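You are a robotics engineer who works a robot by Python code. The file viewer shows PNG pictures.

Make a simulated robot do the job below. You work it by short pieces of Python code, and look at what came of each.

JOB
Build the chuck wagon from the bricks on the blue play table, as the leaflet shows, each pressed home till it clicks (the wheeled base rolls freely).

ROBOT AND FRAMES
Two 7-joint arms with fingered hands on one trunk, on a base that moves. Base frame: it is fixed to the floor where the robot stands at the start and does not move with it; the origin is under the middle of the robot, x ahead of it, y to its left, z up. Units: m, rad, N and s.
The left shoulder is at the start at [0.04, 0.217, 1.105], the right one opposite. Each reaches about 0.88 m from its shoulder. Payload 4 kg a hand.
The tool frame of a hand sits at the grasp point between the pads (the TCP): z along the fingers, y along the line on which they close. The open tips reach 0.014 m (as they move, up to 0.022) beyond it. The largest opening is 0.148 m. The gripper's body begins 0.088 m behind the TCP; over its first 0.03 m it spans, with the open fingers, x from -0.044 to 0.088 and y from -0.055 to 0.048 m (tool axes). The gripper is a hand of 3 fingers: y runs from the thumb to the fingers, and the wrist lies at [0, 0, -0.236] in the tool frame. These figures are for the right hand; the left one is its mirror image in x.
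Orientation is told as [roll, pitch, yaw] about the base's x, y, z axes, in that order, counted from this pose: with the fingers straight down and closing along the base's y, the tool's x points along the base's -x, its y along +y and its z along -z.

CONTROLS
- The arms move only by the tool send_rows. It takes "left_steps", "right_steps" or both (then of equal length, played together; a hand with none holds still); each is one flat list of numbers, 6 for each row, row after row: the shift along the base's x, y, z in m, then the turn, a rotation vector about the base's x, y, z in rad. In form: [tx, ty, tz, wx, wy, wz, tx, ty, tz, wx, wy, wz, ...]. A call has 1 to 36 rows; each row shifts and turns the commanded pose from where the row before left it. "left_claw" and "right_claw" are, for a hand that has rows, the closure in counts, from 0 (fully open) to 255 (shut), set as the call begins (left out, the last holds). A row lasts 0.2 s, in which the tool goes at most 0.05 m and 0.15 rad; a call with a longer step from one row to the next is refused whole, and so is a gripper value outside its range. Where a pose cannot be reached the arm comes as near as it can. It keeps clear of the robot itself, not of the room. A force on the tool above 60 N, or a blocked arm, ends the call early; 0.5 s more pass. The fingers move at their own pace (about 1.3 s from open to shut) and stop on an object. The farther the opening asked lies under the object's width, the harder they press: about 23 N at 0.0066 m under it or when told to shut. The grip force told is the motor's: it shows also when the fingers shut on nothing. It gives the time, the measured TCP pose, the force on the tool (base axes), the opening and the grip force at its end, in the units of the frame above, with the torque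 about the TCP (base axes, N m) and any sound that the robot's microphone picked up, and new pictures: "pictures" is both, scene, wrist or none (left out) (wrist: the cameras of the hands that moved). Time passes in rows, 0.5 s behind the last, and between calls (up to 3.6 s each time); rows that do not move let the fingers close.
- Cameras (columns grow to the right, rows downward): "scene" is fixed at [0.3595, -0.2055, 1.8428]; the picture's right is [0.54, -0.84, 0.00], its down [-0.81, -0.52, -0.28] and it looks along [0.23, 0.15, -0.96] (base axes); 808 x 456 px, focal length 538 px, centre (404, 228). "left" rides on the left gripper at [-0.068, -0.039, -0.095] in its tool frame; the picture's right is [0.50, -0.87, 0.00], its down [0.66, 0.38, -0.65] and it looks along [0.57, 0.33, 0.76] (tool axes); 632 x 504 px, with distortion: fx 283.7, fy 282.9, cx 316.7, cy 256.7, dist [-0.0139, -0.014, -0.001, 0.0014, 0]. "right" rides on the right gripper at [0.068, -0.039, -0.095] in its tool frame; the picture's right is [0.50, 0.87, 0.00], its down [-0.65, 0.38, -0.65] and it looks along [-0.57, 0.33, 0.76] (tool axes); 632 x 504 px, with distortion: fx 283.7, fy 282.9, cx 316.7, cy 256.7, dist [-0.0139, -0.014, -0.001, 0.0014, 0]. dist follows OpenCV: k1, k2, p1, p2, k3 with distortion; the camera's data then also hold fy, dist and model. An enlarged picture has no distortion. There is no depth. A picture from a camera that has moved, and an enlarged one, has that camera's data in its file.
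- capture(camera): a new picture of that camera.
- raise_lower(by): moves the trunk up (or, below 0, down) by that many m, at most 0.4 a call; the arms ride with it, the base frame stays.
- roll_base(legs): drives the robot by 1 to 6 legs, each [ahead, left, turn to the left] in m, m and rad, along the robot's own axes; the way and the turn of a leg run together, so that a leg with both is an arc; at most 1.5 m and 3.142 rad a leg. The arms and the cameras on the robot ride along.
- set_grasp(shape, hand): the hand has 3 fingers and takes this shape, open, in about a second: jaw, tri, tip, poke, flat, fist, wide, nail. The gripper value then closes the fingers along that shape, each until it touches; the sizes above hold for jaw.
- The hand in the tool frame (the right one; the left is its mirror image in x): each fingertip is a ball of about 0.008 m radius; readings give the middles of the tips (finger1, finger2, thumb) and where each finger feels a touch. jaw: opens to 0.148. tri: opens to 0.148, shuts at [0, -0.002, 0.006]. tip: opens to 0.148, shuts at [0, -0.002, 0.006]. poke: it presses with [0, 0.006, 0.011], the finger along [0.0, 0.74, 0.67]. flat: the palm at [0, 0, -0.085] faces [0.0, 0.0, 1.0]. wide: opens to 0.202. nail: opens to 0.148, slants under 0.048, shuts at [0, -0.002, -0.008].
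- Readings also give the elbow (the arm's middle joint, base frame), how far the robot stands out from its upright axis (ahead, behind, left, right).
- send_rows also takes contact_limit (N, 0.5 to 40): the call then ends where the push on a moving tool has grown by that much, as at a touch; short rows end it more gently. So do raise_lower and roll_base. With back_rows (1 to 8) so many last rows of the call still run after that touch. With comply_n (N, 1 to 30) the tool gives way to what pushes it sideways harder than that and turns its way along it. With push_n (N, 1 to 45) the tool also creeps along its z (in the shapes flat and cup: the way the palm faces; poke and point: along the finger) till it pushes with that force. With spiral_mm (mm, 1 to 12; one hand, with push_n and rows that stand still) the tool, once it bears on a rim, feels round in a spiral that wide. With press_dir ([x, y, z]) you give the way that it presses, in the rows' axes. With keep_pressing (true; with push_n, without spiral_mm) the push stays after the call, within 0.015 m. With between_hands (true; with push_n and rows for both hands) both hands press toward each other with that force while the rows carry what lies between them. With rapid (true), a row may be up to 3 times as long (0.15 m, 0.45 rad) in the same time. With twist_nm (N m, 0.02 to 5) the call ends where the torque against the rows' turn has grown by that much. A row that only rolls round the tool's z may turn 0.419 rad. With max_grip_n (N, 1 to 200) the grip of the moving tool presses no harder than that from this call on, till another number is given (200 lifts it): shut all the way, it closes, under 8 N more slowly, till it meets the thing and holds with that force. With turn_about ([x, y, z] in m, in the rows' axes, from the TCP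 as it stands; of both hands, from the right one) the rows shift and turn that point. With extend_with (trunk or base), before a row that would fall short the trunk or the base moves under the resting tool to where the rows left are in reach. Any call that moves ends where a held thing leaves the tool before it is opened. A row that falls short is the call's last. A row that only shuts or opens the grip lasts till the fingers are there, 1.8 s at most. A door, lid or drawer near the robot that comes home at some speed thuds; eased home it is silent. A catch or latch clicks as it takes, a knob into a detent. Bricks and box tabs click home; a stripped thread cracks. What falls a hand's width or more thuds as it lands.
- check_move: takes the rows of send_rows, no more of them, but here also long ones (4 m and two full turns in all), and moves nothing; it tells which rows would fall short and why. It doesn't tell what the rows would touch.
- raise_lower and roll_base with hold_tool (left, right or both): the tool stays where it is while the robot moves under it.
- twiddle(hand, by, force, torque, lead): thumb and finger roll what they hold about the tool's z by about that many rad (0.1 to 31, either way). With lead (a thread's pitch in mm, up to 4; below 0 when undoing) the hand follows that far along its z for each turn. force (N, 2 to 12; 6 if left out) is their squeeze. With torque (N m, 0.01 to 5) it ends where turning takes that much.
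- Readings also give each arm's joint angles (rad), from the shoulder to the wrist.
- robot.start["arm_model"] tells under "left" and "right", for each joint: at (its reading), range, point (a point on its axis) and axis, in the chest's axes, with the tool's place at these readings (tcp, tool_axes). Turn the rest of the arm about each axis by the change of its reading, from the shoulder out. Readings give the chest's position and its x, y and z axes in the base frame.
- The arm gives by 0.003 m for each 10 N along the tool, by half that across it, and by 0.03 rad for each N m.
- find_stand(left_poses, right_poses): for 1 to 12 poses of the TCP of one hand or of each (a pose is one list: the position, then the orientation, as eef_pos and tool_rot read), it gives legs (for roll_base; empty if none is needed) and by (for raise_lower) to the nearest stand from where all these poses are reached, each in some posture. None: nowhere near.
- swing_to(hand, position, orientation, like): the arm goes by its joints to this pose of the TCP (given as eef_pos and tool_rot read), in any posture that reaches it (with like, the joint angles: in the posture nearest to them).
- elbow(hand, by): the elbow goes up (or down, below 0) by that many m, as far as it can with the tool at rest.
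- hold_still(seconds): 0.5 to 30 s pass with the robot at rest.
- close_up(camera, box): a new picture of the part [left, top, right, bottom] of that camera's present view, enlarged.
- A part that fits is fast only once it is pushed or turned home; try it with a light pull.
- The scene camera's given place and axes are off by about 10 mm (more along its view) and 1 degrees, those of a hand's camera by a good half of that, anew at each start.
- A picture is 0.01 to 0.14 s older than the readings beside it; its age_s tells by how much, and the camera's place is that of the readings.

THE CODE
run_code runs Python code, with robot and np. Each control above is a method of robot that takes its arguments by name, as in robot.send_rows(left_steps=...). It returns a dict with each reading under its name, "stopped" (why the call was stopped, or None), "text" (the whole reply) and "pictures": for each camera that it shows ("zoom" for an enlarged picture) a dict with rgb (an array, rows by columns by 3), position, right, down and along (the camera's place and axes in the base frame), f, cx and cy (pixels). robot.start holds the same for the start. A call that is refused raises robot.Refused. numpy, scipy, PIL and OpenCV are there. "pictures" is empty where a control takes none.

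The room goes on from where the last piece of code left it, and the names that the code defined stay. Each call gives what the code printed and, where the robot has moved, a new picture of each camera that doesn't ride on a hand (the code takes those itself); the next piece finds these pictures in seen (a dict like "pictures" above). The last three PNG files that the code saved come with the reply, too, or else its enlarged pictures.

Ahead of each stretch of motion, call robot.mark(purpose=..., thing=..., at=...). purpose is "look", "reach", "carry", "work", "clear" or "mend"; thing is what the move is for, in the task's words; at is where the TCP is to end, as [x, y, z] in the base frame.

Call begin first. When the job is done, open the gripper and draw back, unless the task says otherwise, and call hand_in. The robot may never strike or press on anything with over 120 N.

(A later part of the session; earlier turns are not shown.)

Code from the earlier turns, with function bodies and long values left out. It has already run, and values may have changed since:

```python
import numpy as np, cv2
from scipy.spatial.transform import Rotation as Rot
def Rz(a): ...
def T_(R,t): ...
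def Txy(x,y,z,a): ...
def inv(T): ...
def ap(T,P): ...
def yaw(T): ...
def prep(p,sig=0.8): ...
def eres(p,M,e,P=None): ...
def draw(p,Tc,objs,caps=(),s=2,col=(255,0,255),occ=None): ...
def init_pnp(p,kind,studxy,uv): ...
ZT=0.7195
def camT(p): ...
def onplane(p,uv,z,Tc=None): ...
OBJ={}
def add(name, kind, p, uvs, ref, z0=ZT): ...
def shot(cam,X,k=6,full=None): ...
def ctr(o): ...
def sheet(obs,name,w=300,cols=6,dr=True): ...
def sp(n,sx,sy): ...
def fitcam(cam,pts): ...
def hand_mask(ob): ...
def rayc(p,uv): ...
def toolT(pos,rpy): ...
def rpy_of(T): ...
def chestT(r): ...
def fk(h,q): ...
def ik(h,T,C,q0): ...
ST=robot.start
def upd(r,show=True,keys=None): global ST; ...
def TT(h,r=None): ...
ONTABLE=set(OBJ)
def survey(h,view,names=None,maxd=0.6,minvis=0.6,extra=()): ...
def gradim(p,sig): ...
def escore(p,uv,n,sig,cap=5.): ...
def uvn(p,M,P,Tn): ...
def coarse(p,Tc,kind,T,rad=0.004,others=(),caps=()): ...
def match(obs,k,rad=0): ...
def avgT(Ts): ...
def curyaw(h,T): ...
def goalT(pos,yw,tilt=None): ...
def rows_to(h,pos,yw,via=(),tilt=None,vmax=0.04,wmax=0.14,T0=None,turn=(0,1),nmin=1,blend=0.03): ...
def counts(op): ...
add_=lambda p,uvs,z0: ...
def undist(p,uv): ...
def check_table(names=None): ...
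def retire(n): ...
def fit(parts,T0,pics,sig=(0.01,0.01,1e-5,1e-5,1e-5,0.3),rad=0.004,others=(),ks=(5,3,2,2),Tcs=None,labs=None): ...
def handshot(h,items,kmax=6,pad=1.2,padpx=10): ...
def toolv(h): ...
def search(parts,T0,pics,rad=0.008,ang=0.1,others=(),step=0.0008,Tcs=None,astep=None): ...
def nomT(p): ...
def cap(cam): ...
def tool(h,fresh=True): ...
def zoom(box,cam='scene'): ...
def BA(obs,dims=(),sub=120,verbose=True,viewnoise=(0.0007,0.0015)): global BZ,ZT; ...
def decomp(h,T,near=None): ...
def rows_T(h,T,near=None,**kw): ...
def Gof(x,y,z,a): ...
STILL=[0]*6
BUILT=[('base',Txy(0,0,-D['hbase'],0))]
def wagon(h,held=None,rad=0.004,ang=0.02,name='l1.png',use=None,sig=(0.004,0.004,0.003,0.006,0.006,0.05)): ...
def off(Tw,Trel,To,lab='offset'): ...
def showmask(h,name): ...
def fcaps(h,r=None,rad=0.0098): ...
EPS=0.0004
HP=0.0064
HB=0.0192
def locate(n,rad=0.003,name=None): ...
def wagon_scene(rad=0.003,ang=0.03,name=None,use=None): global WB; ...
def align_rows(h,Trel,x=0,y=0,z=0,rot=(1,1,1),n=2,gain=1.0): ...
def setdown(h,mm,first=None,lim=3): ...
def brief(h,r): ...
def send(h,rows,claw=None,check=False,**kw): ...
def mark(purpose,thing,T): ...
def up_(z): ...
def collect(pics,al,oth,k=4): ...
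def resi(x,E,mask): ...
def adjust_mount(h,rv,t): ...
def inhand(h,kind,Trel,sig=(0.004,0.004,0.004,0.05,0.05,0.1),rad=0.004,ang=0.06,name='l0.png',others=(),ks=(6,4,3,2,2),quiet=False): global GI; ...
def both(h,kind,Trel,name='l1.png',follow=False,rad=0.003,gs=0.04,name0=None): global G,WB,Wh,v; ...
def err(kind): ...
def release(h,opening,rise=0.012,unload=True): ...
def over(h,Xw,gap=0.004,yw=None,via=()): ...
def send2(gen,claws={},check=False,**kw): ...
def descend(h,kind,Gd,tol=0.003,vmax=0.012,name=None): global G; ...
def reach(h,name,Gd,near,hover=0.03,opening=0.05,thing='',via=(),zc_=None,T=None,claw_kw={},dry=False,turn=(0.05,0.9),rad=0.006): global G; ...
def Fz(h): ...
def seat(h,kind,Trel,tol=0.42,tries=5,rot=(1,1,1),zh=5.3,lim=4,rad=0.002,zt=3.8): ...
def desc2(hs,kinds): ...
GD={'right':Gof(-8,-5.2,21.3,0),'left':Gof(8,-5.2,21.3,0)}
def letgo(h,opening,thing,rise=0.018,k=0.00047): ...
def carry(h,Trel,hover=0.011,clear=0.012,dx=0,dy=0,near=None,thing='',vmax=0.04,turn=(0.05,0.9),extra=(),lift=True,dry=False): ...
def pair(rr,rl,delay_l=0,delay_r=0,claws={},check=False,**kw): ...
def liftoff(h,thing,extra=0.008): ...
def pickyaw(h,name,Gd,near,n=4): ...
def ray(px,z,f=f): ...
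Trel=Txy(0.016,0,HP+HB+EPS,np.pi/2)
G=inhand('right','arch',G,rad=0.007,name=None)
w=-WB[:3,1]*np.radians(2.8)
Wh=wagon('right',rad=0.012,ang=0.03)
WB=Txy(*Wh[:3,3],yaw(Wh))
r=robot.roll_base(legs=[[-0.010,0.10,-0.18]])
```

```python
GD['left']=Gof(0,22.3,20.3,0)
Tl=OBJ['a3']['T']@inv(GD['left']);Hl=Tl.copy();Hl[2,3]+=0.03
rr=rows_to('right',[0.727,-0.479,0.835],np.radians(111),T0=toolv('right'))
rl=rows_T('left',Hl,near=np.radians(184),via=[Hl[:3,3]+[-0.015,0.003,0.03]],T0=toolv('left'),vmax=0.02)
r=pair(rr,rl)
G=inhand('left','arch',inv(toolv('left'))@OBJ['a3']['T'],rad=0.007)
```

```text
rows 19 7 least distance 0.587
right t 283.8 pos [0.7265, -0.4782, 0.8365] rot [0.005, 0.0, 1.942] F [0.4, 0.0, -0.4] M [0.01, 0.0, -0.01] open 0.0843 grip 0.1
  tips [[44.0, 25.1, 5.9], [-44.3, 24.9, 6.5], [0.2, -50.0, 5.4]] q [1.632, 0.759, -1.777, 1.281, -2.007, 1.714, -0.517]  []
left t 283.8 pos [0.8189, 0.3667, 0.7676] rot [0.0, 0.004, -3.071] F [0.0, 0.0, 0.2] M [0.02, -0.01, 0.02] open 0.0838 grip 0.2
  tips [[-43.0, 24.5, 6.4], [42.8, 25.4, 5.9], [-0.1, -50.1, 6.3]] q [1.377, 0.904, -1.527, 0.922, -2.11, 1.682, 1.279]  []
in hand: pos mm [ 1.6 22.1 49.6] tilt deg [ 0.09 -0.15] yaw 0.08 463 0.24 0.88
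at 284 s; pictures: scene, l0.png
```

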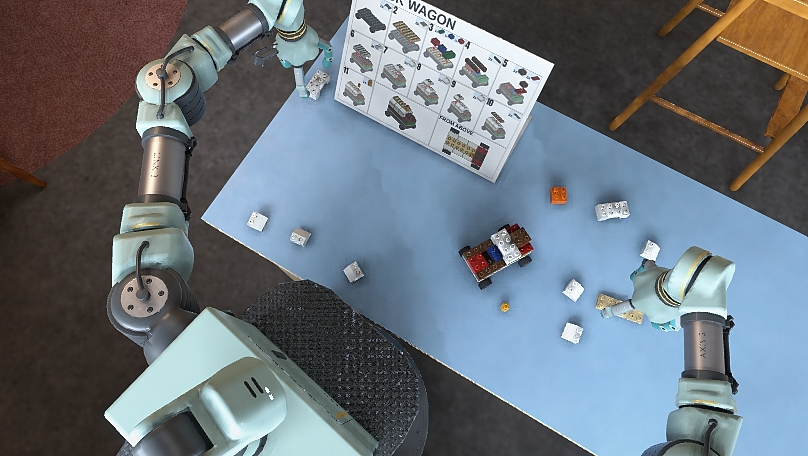

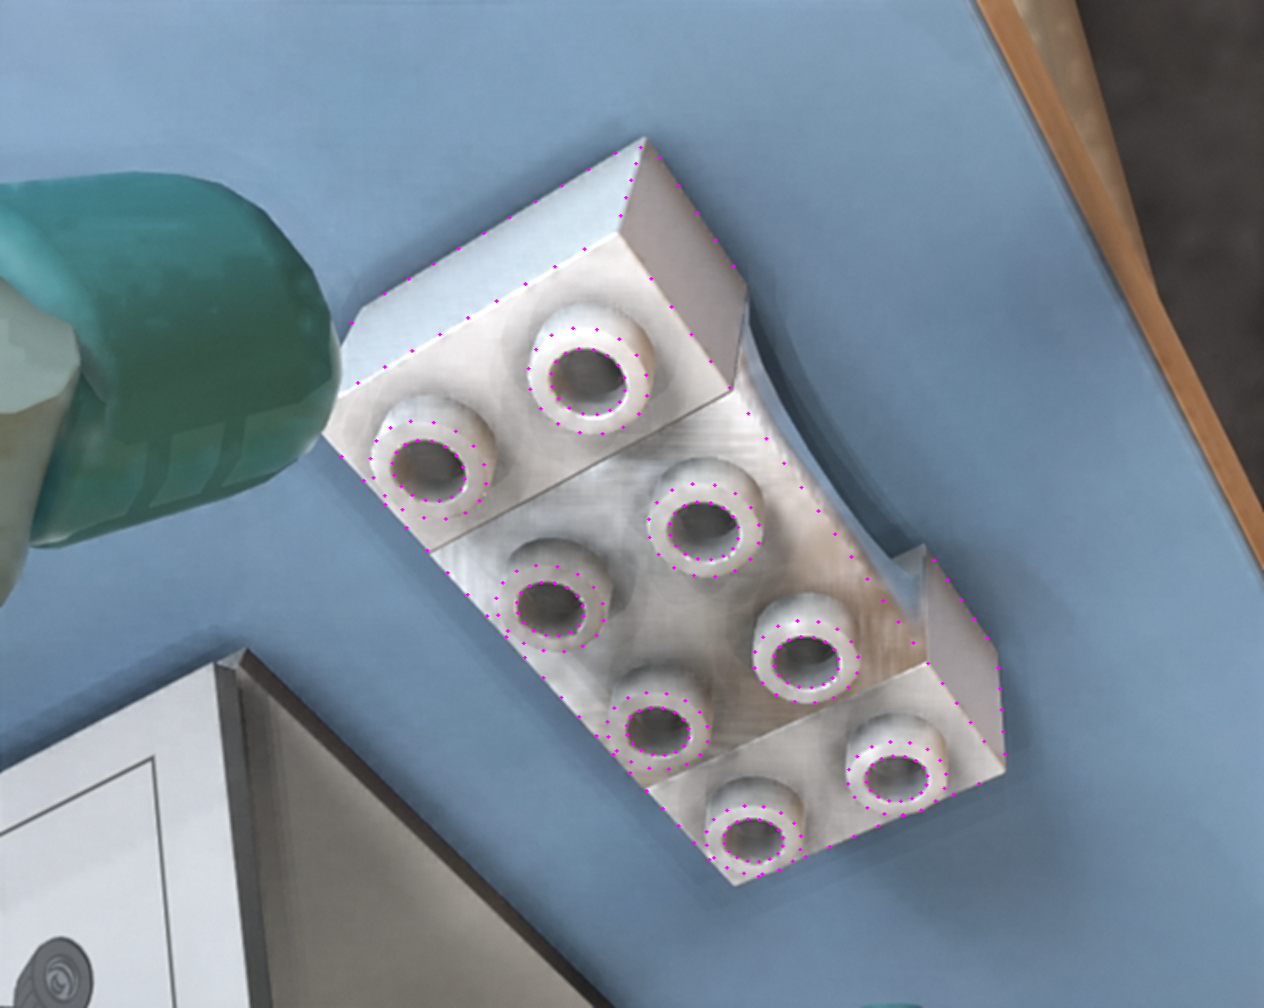

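```python
descend('left','arch',GD['left'])
r=send('left',[STILL]*3,claw=counts(0.060),max_grip_n=9)
G=inhand('left','arch',G@Txy(0,0.002,0,0),rad=0.004)
```

```text
left t 285.5 pos [0.8207, 0.368, 0.7396] rot [0.0, 0.003, -3.071] F [-0.4, -0.8, 0.0] M [0.0, 0.03, 0.0] open 0.0838 grip 0.0
  tips [[-43.0, 24.5, 6.4], [42.8, 25.4, 5.9], [-0.1, -50.1, 6.3]] q [1.316, 0.871, -1.51, 0.853, -2.091, 1.62, 1.271]  []
in hand: pos mm [-0.1 23.  20.2] tilt deg [ 0.07 -0.16] yaw 0.1 463 0.21 0.88
left t 287.5 pos [0.821, 0.3687, 0.7396] rot [0.002, 0.004, -3.071] F [-0.7, -0.2, 0.4] M [-0.02, -0.01, 0.02] open 0.0624 grip 0.2
  tips [[-37.2, 21.1, 7.1], [37.9, 21.0, 6.7], [0.8, -37.8, 6.4]] q [1.318, 0.871, -1.51, 0.852, -2.089, 1.62, 1.269]  ['left_touch: [[-0.0319, 0.0211, 0.0069], [0.0312, 0.0202, 0.0074], -]']
in hand: pos mm [ 0.1 21.  20.7] tilt deg [ 0.19 -0.14] yaw 0.61 447 0.24 0.91
at 288 s; pictures: scene, l0.png
```

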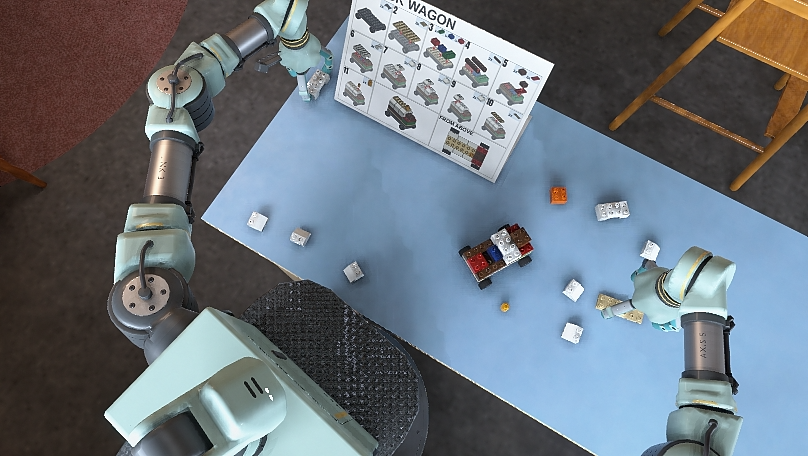

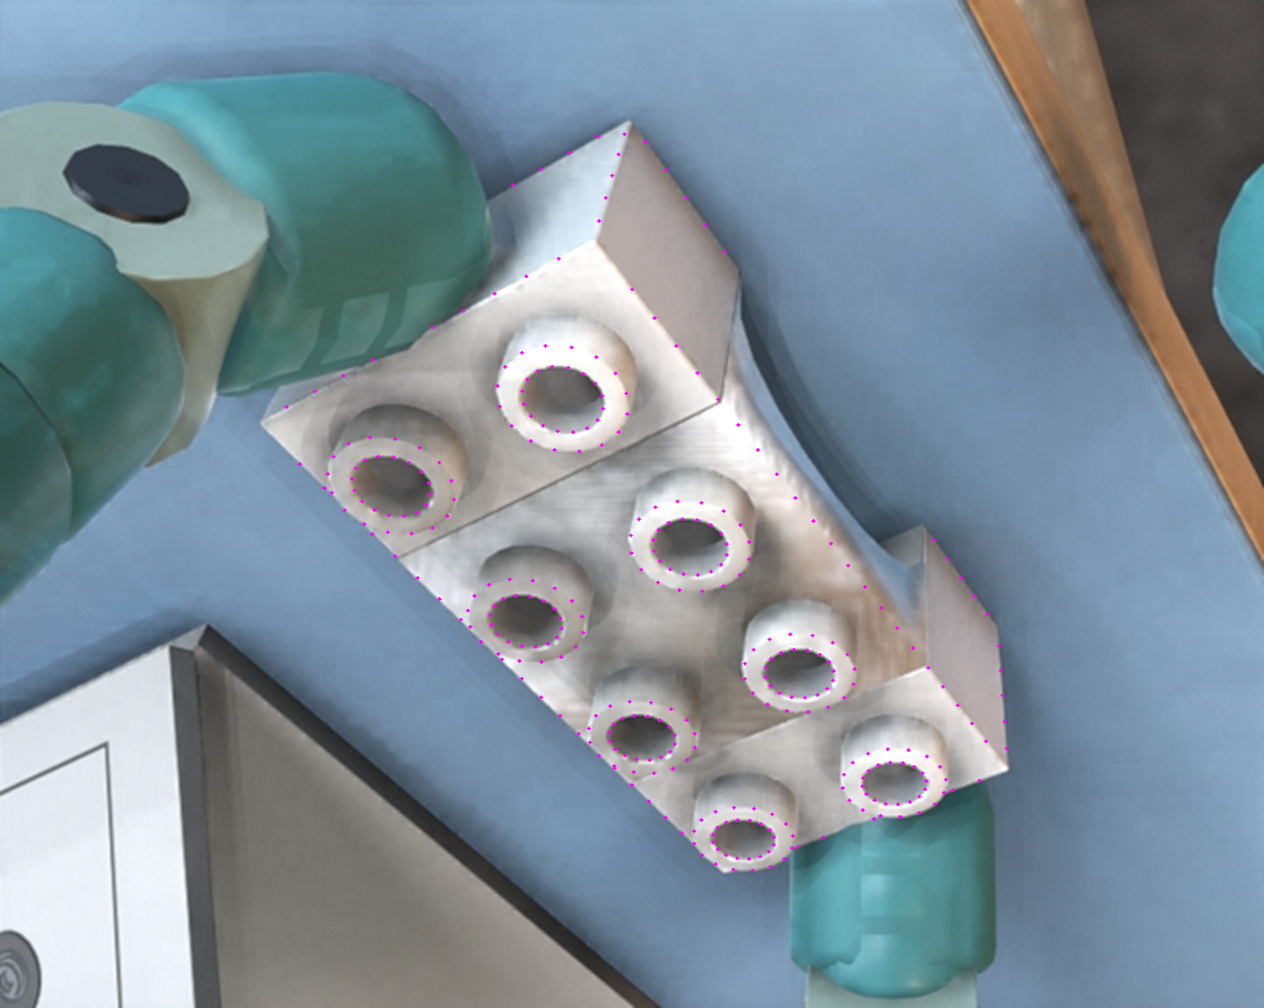

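```python
wagon_scene(rad=0.004)
Trel=Txy(-0.016,0,HP+HB+EPS,np.pi/2)
Tg=WB@Txy(-0.0045,0,0.013,0)@Trel@inv(G);p0=toolv('left')[:3,3]
print(decomp('left',Tg,np.radians(-117)))
rows=rows_T('left',Tg,near=np.radians(-117),via=[p0+[-0.004,0,0.04],[0.67,0.34,0.825],[0.655,-0.10,0.84],np.r_[Tg[:2,3]+[0,0.003],0.838]],T0=toolv('left'),turn=(0.06,0.93),wmax=0.24,blend=0.04)
print(len(rows),np.abs(rows[:,5]).max())
P=p0+np.cumsum(rows[:,:3],0);Y=184+np.degrees(np.cumsum(rows[:,5]))
print(np.c_[P,Y].round(3)[[0,2,4,6,8,10,14,18,22,-5,-3,-1]])
print(send('left',rows,check=True))
```

```text
wagon(scene) [ 0.6916 -0.2142  0.7505] -27.59 moved [ 0.4 -0.1 -0.5] score 0.67 0.23 0.95
(array([ 0.6547, -0.1954,  0.8102]), np.float64(-2.0416995515285983), array([0.004 , 0.0007, 0.    ]))
31 0.2385377508689004
[[   0.819    0.369    0.754  184.   ]
 [   0.803    0.366    0.781  182.252]
 [   0.766    0.359    0.795  163.226]
 [   0.723    0.35     0.809  141.566]
 [   0.679    0.332    0.822  117.775]
 [   0.668    0.281    0.827   92.353]
 [   0.664    0.167    0.831   38.624]
 [   0.66     0.052    0.835  -15.605]
 [   0.657   -0.055    0.838  -66.324]
 [   0.655   -0.146    0.839 -109.518]
 [   0.655   -0.183    0.835 -116.959]
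 [   0.655   -0.195    0.81  -116.959]]
True
at 288 s; pictures: scene, 944_zoom.png
```

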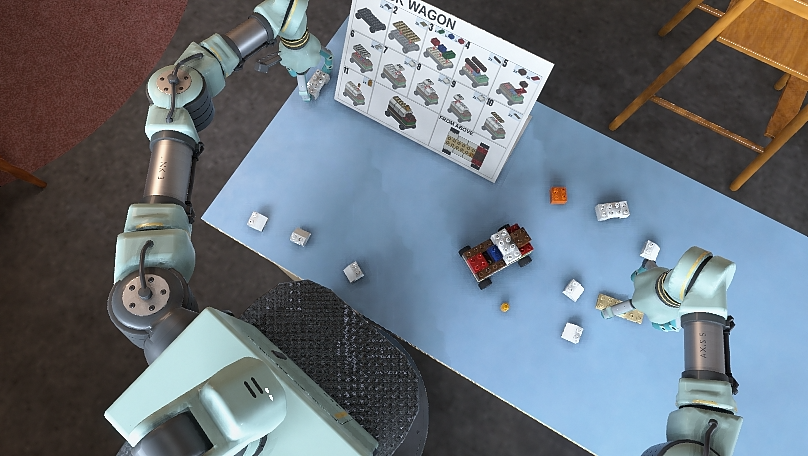

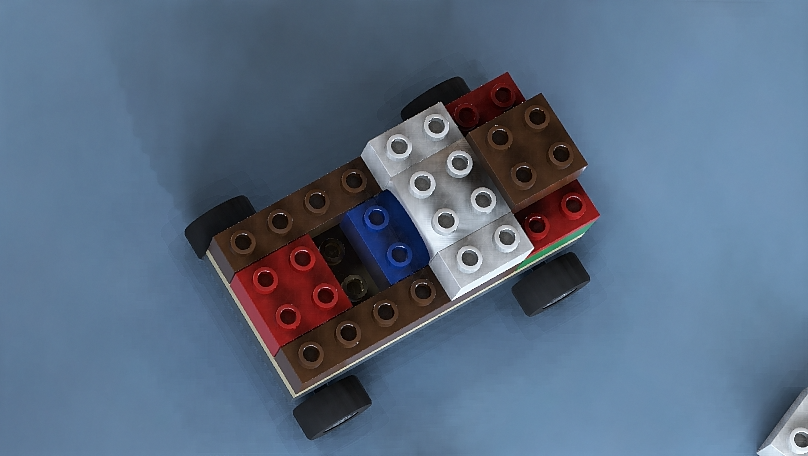

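```python
mark('carry','white arch',WB@Trel@inv(G))
r=send('left',rows,rapid=True)
both('left','arch',Trel,rad=0.004)
```

```text
left t 295.0 pos [0.6555, -0.1952, 0.8098] rot [-0.005, -0.001, -2.039] F [0.3, -1.0, -0.7] M [-0.01, 0.04, 0.02] open 0.0619 grip 0.1
  tips [[-35.4, 21.6, 5.6], [36.8, 19.4, 5.8], [0.8, -37.8, 6.4]] q [1.663, 0.005, -1.906, 1.468, -1.868, 1.484, -2.485]  ['left_touch: [[-0.032, 0.0211, 0.0061], [0.0322, 0.0205, 0.0055], -]']
in hand: pos mm [ 0.  20.3 19.8] tilt deg [0.05 1.03] yaw 0.08 444 0.25 0.89
wagon moved (own axes) mm [-0.5613  2.4923 -0.0356] rot deg [-0.0194  0.0862  0.0505] {'n': 1318, 'med': 0.26, 'inl': 0.92, 'sd': array([0.0404, 0.0397, 0.0372, 0.9771, 0.8281, 0.6177])}
offset mm [-2.42  4.97 12.7 ] deg [1.25 0.08 0.56]
at 295 s; pictures: scene, l1.png
```

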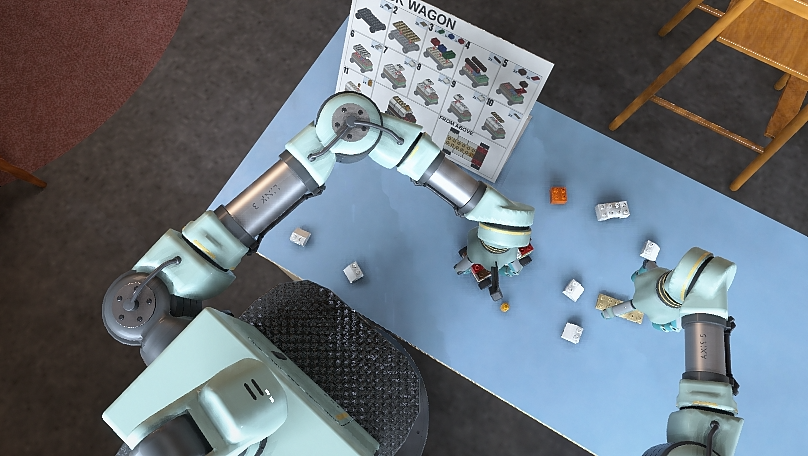

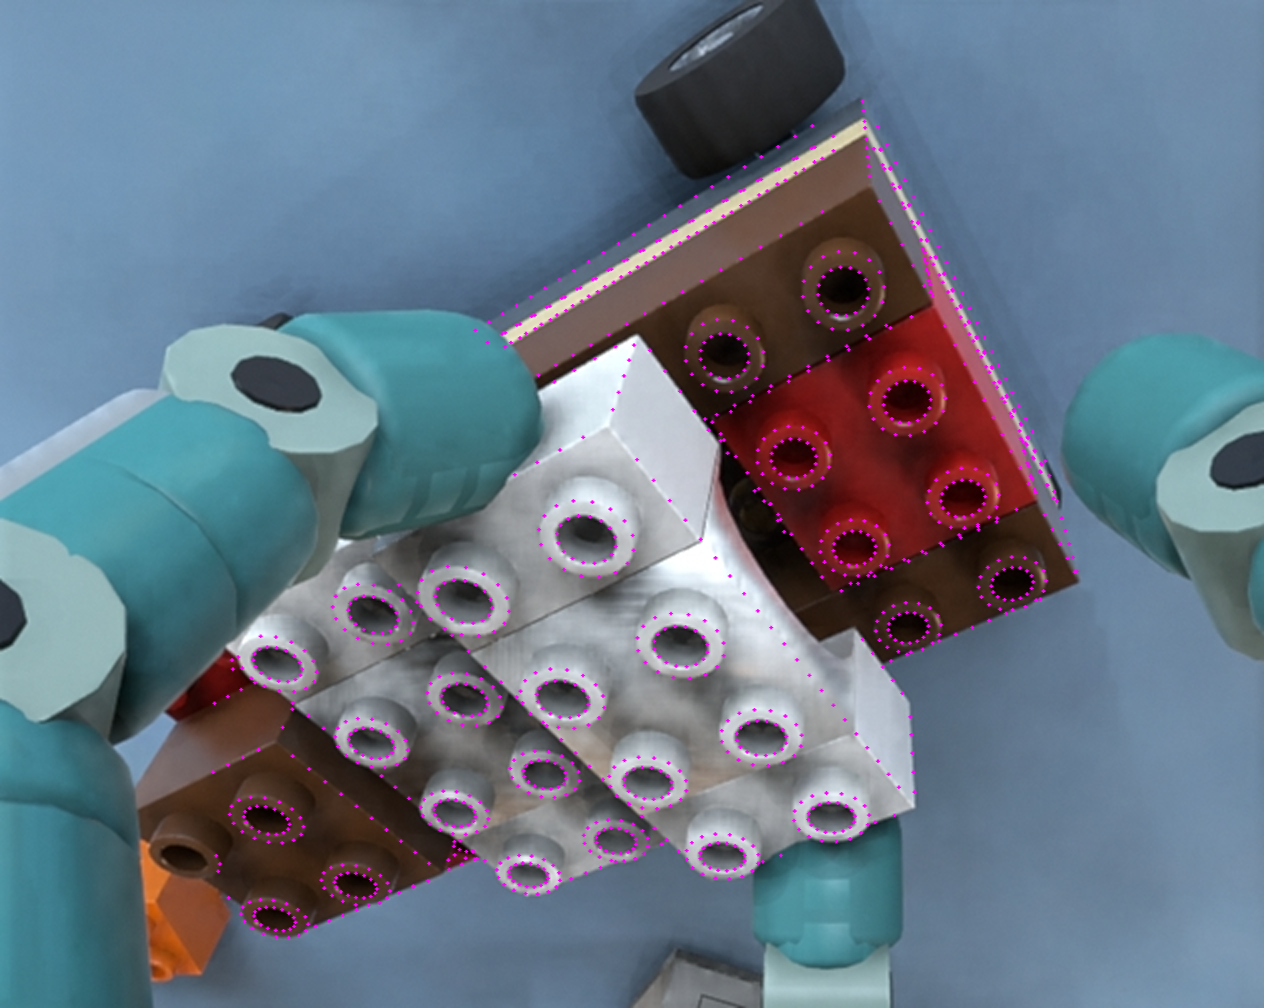

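```python
r=send('left',align_rows('left',Trel,-0.15,0.4,5.7,n=3))
both('left','arch',Trel,rad=0.002,name=None)
print(seat('left','arch',Trel,tries=2,zt=4.15))
```

```text
left t 296.0 pos [0.6602, -0.1961, 0.8029] rot [0.016, -0.004, -2.051] F [-0.2, 0.3, 0.3] M [0.01, -0.01, -0.03] open 0.0619 grip 0.0
  tips [[-35.4, 21.6, 5.6], [35.8, 21.2, 6.6], [0.8, -37.8, 6.4]] q [1.651, 0.009, -1.913, 1.468, -1.887, 1.461, -2.482]  ['left_touch: [[-0.0321, 0.0214, 0.0057], [0.0321, 0.0206, 0.0058], -]']
in hand: pos mm [-0.2 20.9 19.9] tilt deg [0.04 0.7 ] yaw 0.71 435 0.22 0.89
wagon moved (own axes) mm [ 0.8009 -0.6645  0.9028] rot deg [-0.074   0.0439 -0.0619] {'n': 1320, 'med': 0.27, 'inl': 0.91, 'sd': array([0.0394, 0.0384, 0.0349, 0.947 , 0.8087, 0.626 ])}
offset mm [-0.56  0.02  5.94] deg [-0.18  0.15 -0.68]
left t 296.7 pos [0.66, -0.1961, 0.8025] rot [0.011, 0.0, -2.043] F [1.0, 0.3, 0.0] M [0.0, 0.0, 0.01] open 0.0619 grip 0.1
  tips [[-35.4, 21.6, 5.6], [35.8, 21.2, 6.6], [0.8, -37.8, 6.4]] q [1.651, 0.009, -1.913, 1.468, -1.887, 1.461, -2.475]  ['left_touch: [[-0.032, 0.0214, 0.006], [0.0325, 0.0213, 0.0062], -]']
in hand: pos mm [-0.2 20.9 19.9] tilt deg [0.13 0.61] yaw 0.71 441 0.24 0.89
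wagon moved (own axes) mm [-0.5422  0.8189 -0.0596] rot deg [0.0215 0.1774 0.1398] {'n': 1309, 'med': 0.26, 'inl': 0.92, 'sd': array([0.0392, 0.0386, 0.0348, 0.9447, 0.8049, 0.6246])}
offset mm [-0.5   0.32  5.67] deg [-0.22  0.22 -0.35]
left t 297.2 pos [0.661, -0.196, 0.8026] rot [0.011, 0.002, -2.041] F [-0.6, -0.2, 0.3] M [0.02, -0.02, 0.0] open 0.0619 grip 0.0
  tips [[-35.4, 21.6, 5.6], [35.8, 21.2, 6.6], [0.8, -37.8, 6.4]] q [1.649, 0.009, -1.913, 1.464, -1.887, 1.461, -2.475]  ['left_touch: [[-0.0322, 0.0211, 0.0053], [0.0316, 0.0211, 0.005], -]']
in hand: pos mm [-0.1 20.9 19.9] tilt deg [0.1  0.64] yaw 0.68 445 0.22 0.9
wagon moved (own axes) mm [ 0.7341 -0.1869  0.5616] rot deg [ 0.0836  0.175  -0.0511] {'n': 1309, 'med': 0.25, 'inl': 0.92, 'sd': array([0.0389, 0.0381, 0.0343, 0.9355, 0.8046, 0.622 ])}
offset mm [ 0.06 -0.13  5.06] deg [-0.17  0.14 -0.12]
False
at 297 s; pictures: scene, l1.png
```

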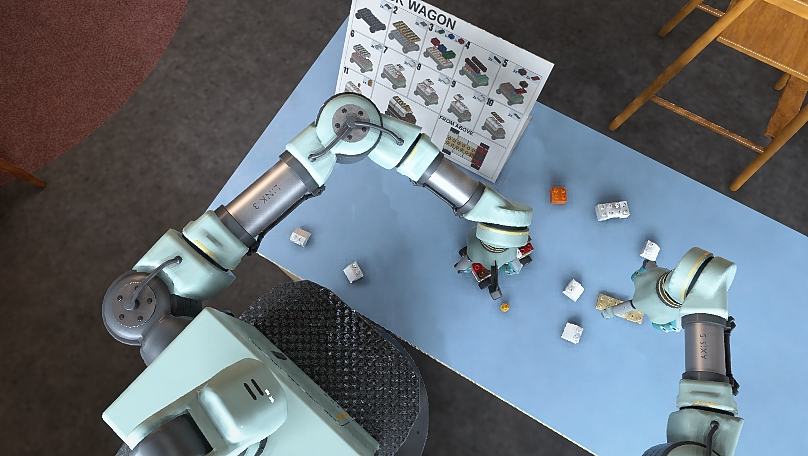

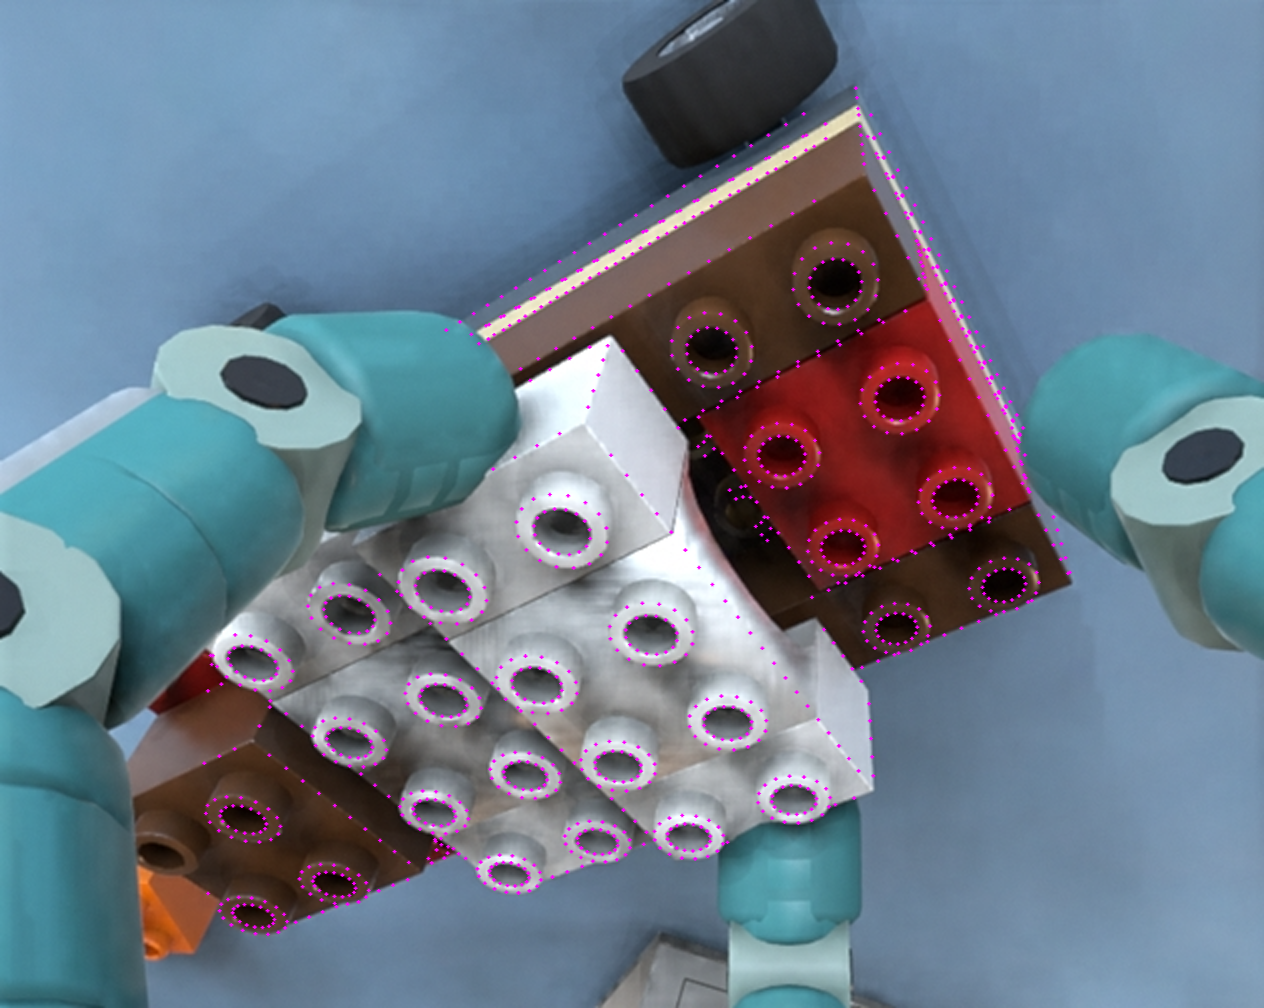

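```python
r=send('left',align_rows('left',Trel,-0.15,0.1,1.8,rot=(0,0,0),n=3,gain=0.4),contact_limit=5)
both('left','arch',Trel,rad=0.002)
```

```text
left t 298.0 pos [0.6604, -0.1964, 0.8013] rot [0.014, 0.0, -2.044] F [0.4, -0.6, 2.4] M [-0.03, -0.05, -0.01] open 0.0619 grip 0.2
  tips [[-35.4, 21.6, 5.6], [35.8, 21.2, 6.6], [0.8, -37.8, 6.4]] q [1.646, 0.01, -1.915, 1.466, -1.89, 1.457, -2.473]  ['left_touch: [[-0.0323, 0.0214, 0.006], [0.0322, 0.0216, 0.0059], -]']
in hand: pos mm [-0.2 20.9 19.7] tilt deg [0.1 0.8] yaw 0.74 442 0.23 0.9
wagon moved (own axes) mm [-0.0839  0.2966 -0.0529] rot deg [ 0.042   0.1038 -0.1893] {'n': 1310, 'med': 0.25, 'inl': 0.93, 'sd': array([0.0389, 0.0381, 0.034 , 0.9336, 0.7923, 0.6224])}
offset mm [-0.21  0.15  3.66] deg [-0.09  0.17 -0.14]
at 298 s; pictures: scene, l1.png
```

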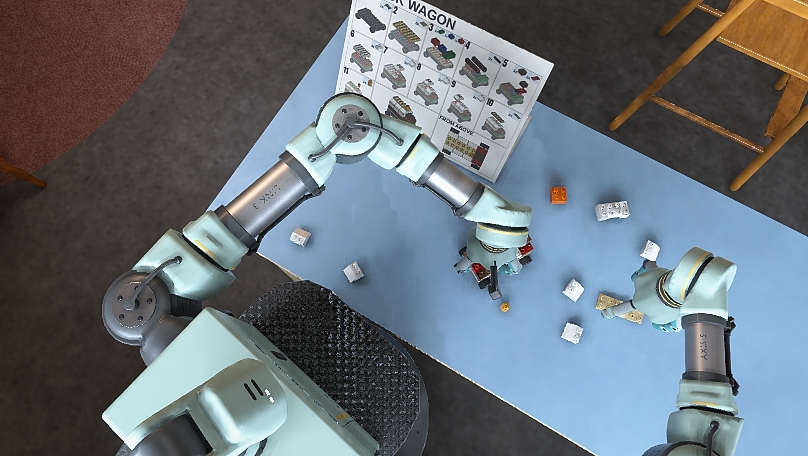

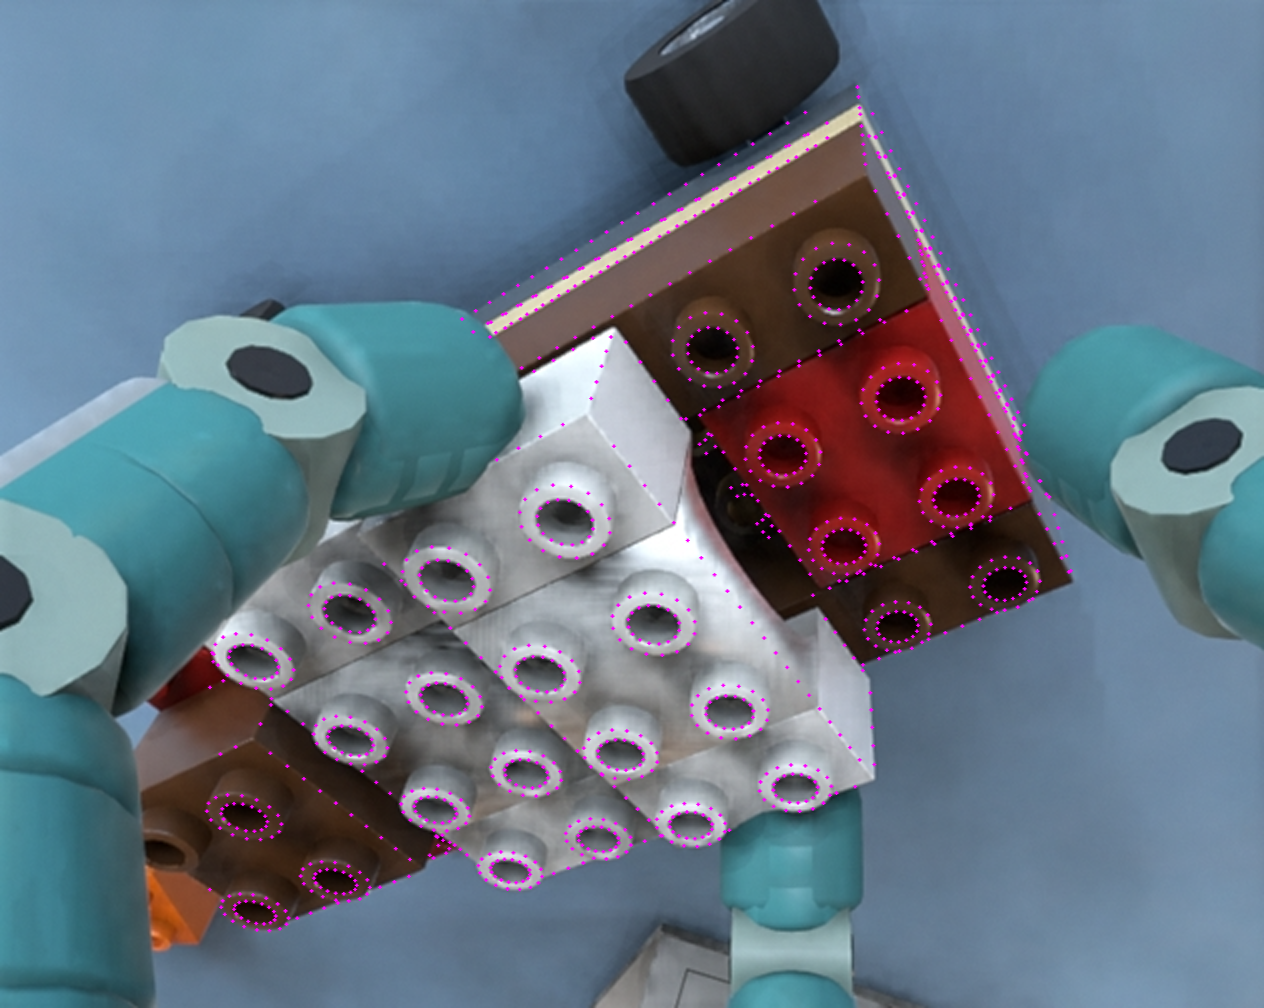

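```python
mark('work','white arch',WB@Trel@inv(G))
r=send('left',[STILL]*3,push_n=7,press_dir=[0,0,-1])
r=send('left',[STILL]*7,claw=counts(0.042),max_grip_n=22,push_n=16,press_dir=[0,0,-1])
G=inhand('left','arch',G@Txy(0,0.009,0.003,0),rad=0.006,name=None)
WB=WB@Txy((inv(WB)@toolv('left')@G)[0,3]-Trel[0,3],0,0,0)
both('left','arch',Trel,rad=0.004,name0=None)
```

```text
left t 298.9 pos [0.66, -0.1975, 0.8004] rot [0.017, -0.001, -2.042] F [0.8, -1.2, 6.3] M [-0.03, -0.09, -0.03] open 0.0618 grip 0.2
  tips [[-35.4, 21.6, 5.6], [35.8, 21.2, 6.6], [0.8, -37.8, 6.4]] q [1.646, 0.009, -1.916, 1.466, -1.894, 1.454, -2.468]  ['left_touch: [[-0.0322, 0.0206, 0.0053], [0.0317, 0.0204, 0.006], -]']
left t 302.3 pos [0.6622, -0.1968, 0.7906] rot [0.028, -0.003, -2.043] F [-0.4, 0.4, 15.4] M [-0.05, -0.18, 0.0] open 0.0494 grip 21.9
  tips [[-36.0, 8.7, 4.2], [37.3, 8.3, 3.8], [-0.1, -11.7, -2.1]] q [1.628, 0.007, -1.923, 1.461, -1.909, 1.435, -2.457]  ['left_touch: [[-0.0313, 0.0095, 0.0042], [0.0324, 0.0095, 0.004], [0.0001, -0.006, -0.0024]]', 'heard: click']
in hand: pos mm [ 0.4  9.4 14. ] tilt deg [-0.08  1.84] yaw 0.76 446 0.24 0.92
in hand: pos mm [ 0.4  9.4 14. ] tilt deg [-0.1   1.76] yaw 0.77 441 0.22 0.93
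wagon moved (own axes) mm [-0.1093  0.1752 -1.6159] rot deg [0.0217 0.2653 0.0273] {'n': 930, 'med': 0.32, 'inl': 0.87, 'sd': array([0.0405, 0.0483, 0.0378, 1.1344, 0.8617, 0.7098])}
offset mm [-0.04 -0.02  0.03] deg [-0.1   0.09 -0.16]
at 302 s; pictures: scene, l1.png
```

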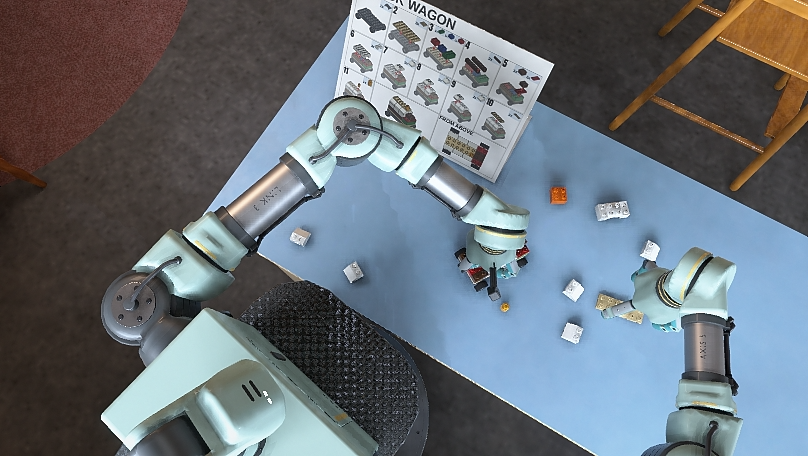

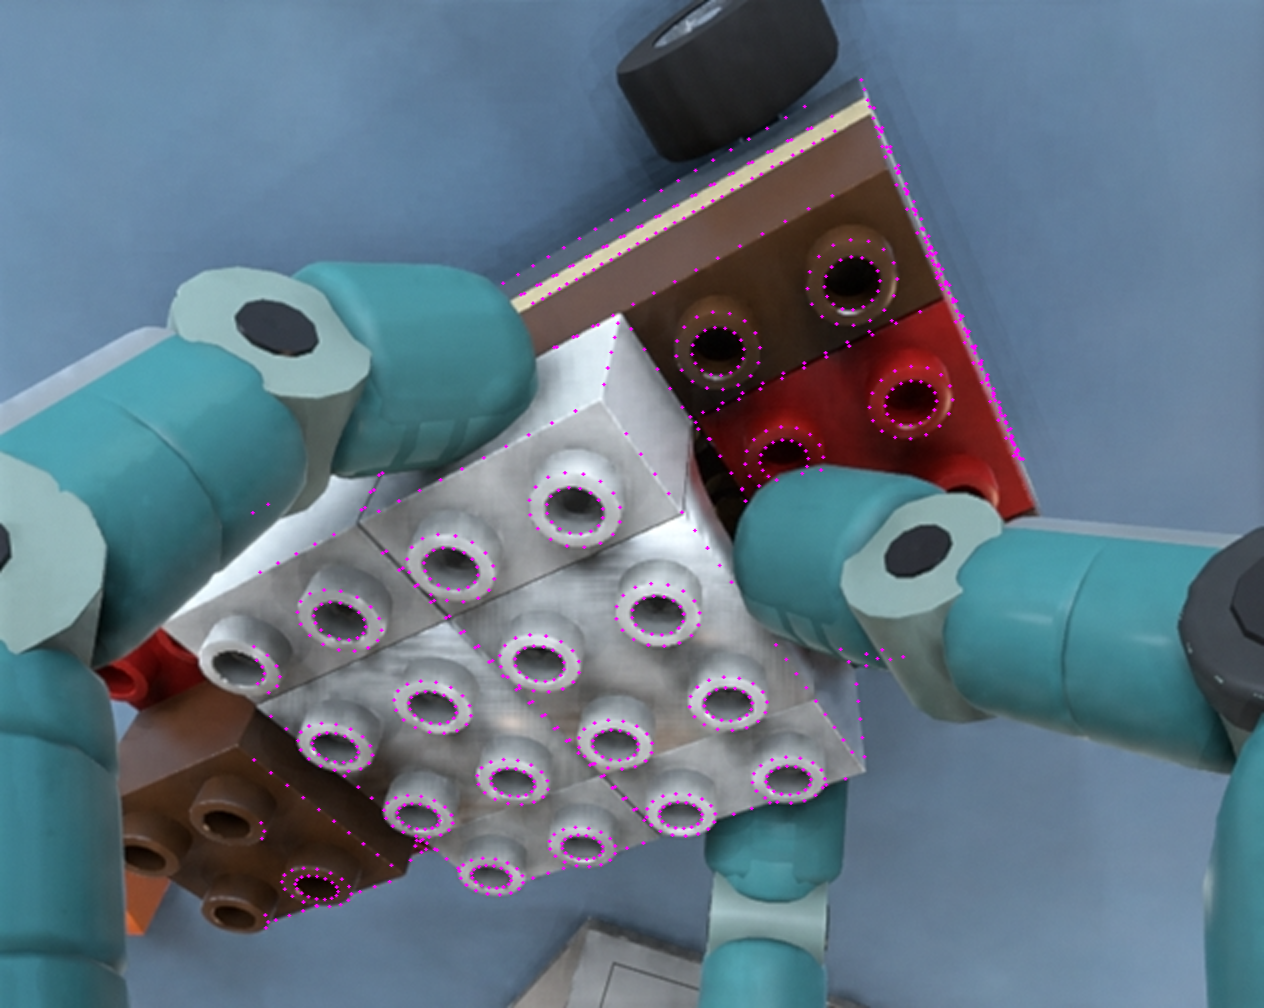

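```python
BUILT.append(('arch',Trel));ONTABLE.discard('a3')
def letgo_arch(h,opening=0.084):
    mark('clear','white arch',toolv(h)[:3,3]+up_(0.05))
    send(h,[[0,0,0.00024*Fz(h),0,0,0]]*2)
    return send(h,[[0,0,0.005,0,0,0],[0,0,0.009,0,0,0],[0,0,0.016,0,0,0],[0,0,0.016,0,0,0],[0,0,0.01,0,0,0]],claw=counts(opening))
r=letgo_arch('left',0.076)
Wh=wagon('left',rad=0.008,ang=0.03);WB=Txy(*Wh[:3,3],yaw(Wh));print(WB[:3,3],np.degrees(yaw(WB)))
def leg_to(x,y,hd):
    x0,y0,h0=ST['robot x, y, heading'];d=np.array([x-x0,y-y0]);dh=hd-h0;m=h0+dh/2
    a=Rz(-m)[:2,:2]@d/np.sinc(dh/2/np.pi);return [float(a[0]),float(a[1]),float(dh)]
print([k for k in ST if 'robot' in k], leg_to(0.196,-0.17,0.22))
```

```text
left t 303.1 pos [0.6598, -0.1961, 0.7923] rot [0.019, 0.0, -2.042] F [-0.1, 1.0, 3.2] M [0.01, -0.06, 0.0] open 0.049 grip 22.2
  tips [[-36.0, 8.7, 4.2], [36.9, 10.3, 3.3], [-0.1, -11.7, -2.1]] q [1.634, 0.007, -1.923, 1.464, -1.902, 1.44, -2.459]  ['left_touch: [[-0.0318, 0.0093, 0.0045], [0.0315, 0.0093, 0.0041], [0.0001, -0.0061, -0.0018]]']
left t 304.7 pos [0.6602, -0.1963, 0.8466] rot [0.015, -0.002, -2.044] F [0.7, 0.3, -0.1] M [0.0, 0.0, -0.02] open 0.0754 grip 0.0
  tips [[-40.2, 23.0, 5.8], [40.1, 22.8, 5.6], [0.6, -46.6, 5.9]] q [1.735, 0.021, -1.881, 1.494, -1.834, 1.51, -2.498]  []
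wagon moved (own axes) mm [-0.7645 -0.124   0.4875] rot deg [-0.0387  0.0048 -0.3208] {'n': 1942, 'med': 0.28, 'inl': 0.89, 'sd': array([0.0363, 0.0299, 0.0457, 0.7328, 0.7659, 0.4399])}
[ 0.684  -0.2071  0.7506] -27.99109168387292
['robot x, y, heading'] [0.00021220574720409643, -0.1026385428536379, 0.354]
at 305 s; pictures: scene, l1.png
```

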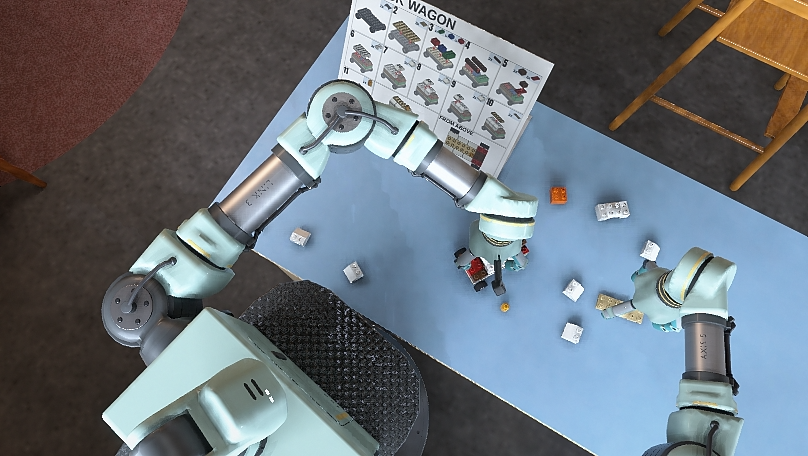

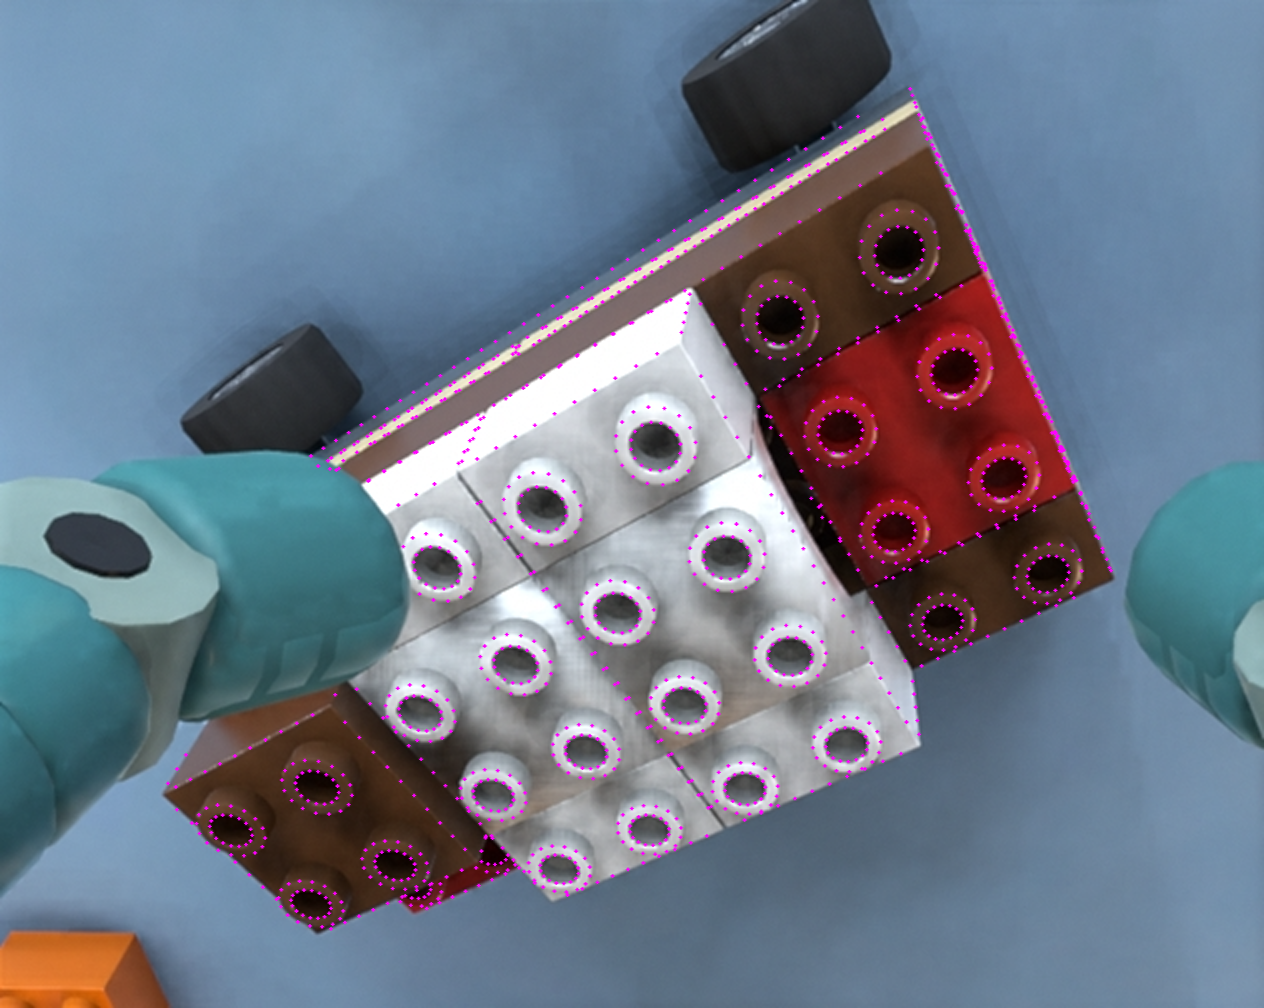

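```python
GD['right']=Gof(0,22.3,20.3,0)
pickyaw('right','a1',GD['right'],131,2)
mark('reach','white arch',OBJ['a1']['T']@inv(GD['right']))
r=robot.roll_base(legs=[leg_to(0.196,-0.17,0.235)]);upd(r,False)
print(r['robot x, y, heading'],r['stopped'],r['chest position'])
for h in('left','right'): cap(h);print(h,toolv(h)[:3,3],np.degrees(curyaw(h,toolv(h))))
def tiltG(G0,deg,pv):
    """the same grip with the tool leant about its x axis through the point pv (tool frame, m); + raises the thumb"""
    R=Rot.from_rotvec([-np.radians(deg),0,0]).as_matrix();pv=np.array(pv)
    return T_(R,pv-R@pv)@G0
for deg in(0,6,10,14):
    Gd=tiltG(GD['right'],deg,[0,0.0223,0.006]);Tg=OBJ['a1']['T']@inv(Gd)
    print(deg,'thumb tip z',ap(Tg,[0,-0.05,0.006])[2]-ZT,'wrist',ap(Tg,[0,0,-0.236]),send('right',rows_T('right',Tg,near=np.radians(131),T0=toolv('right')),check=True))
```

```text
[0.1986, -0.1699, 0.233] None [0.2012, -0.1677, 1.1072]
left [ 0.6794 -0.1194  0.8472] -95.97211746006147
right [ 0.8431 -0.3599  0.8372] 132.3809134603696
check: right hand would fall short: row 4 (row 4: the arm is stretched; short by 0.022 m and 0.0 rad; no clear posture reaches the last pose from here; it does with the base 0.1 m ahead and 0.0 to the left; it does with the tool turned by [0.349, -0.401, 0.0] rad about the base axes; with extend_with the robot looks for a place from which the rows are in reach)
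right fingertips at the last pose, as now bent (base frame): [[0.946, -0.41, 0.732], [0.889, -0.343, 0.732], [0.974, -0.328, 0.732]]
0 thumb tip z 0.01429999999999998 wrist [ 0.9365 -0.3606  0.9751] False
6 thumb tip z 0.02185740789425128 wrist [ 0.9172 -0.3772  0.9761] True
10 thumb tip z 0.026854763245319102 wrist [ 0.9044 -0.3883  0.9753] True
14 thumb tip z 0.031790953051855975 wrist [ 0.8916 -0.3993  0.9733] True
at 306 s; pictures: scene
```

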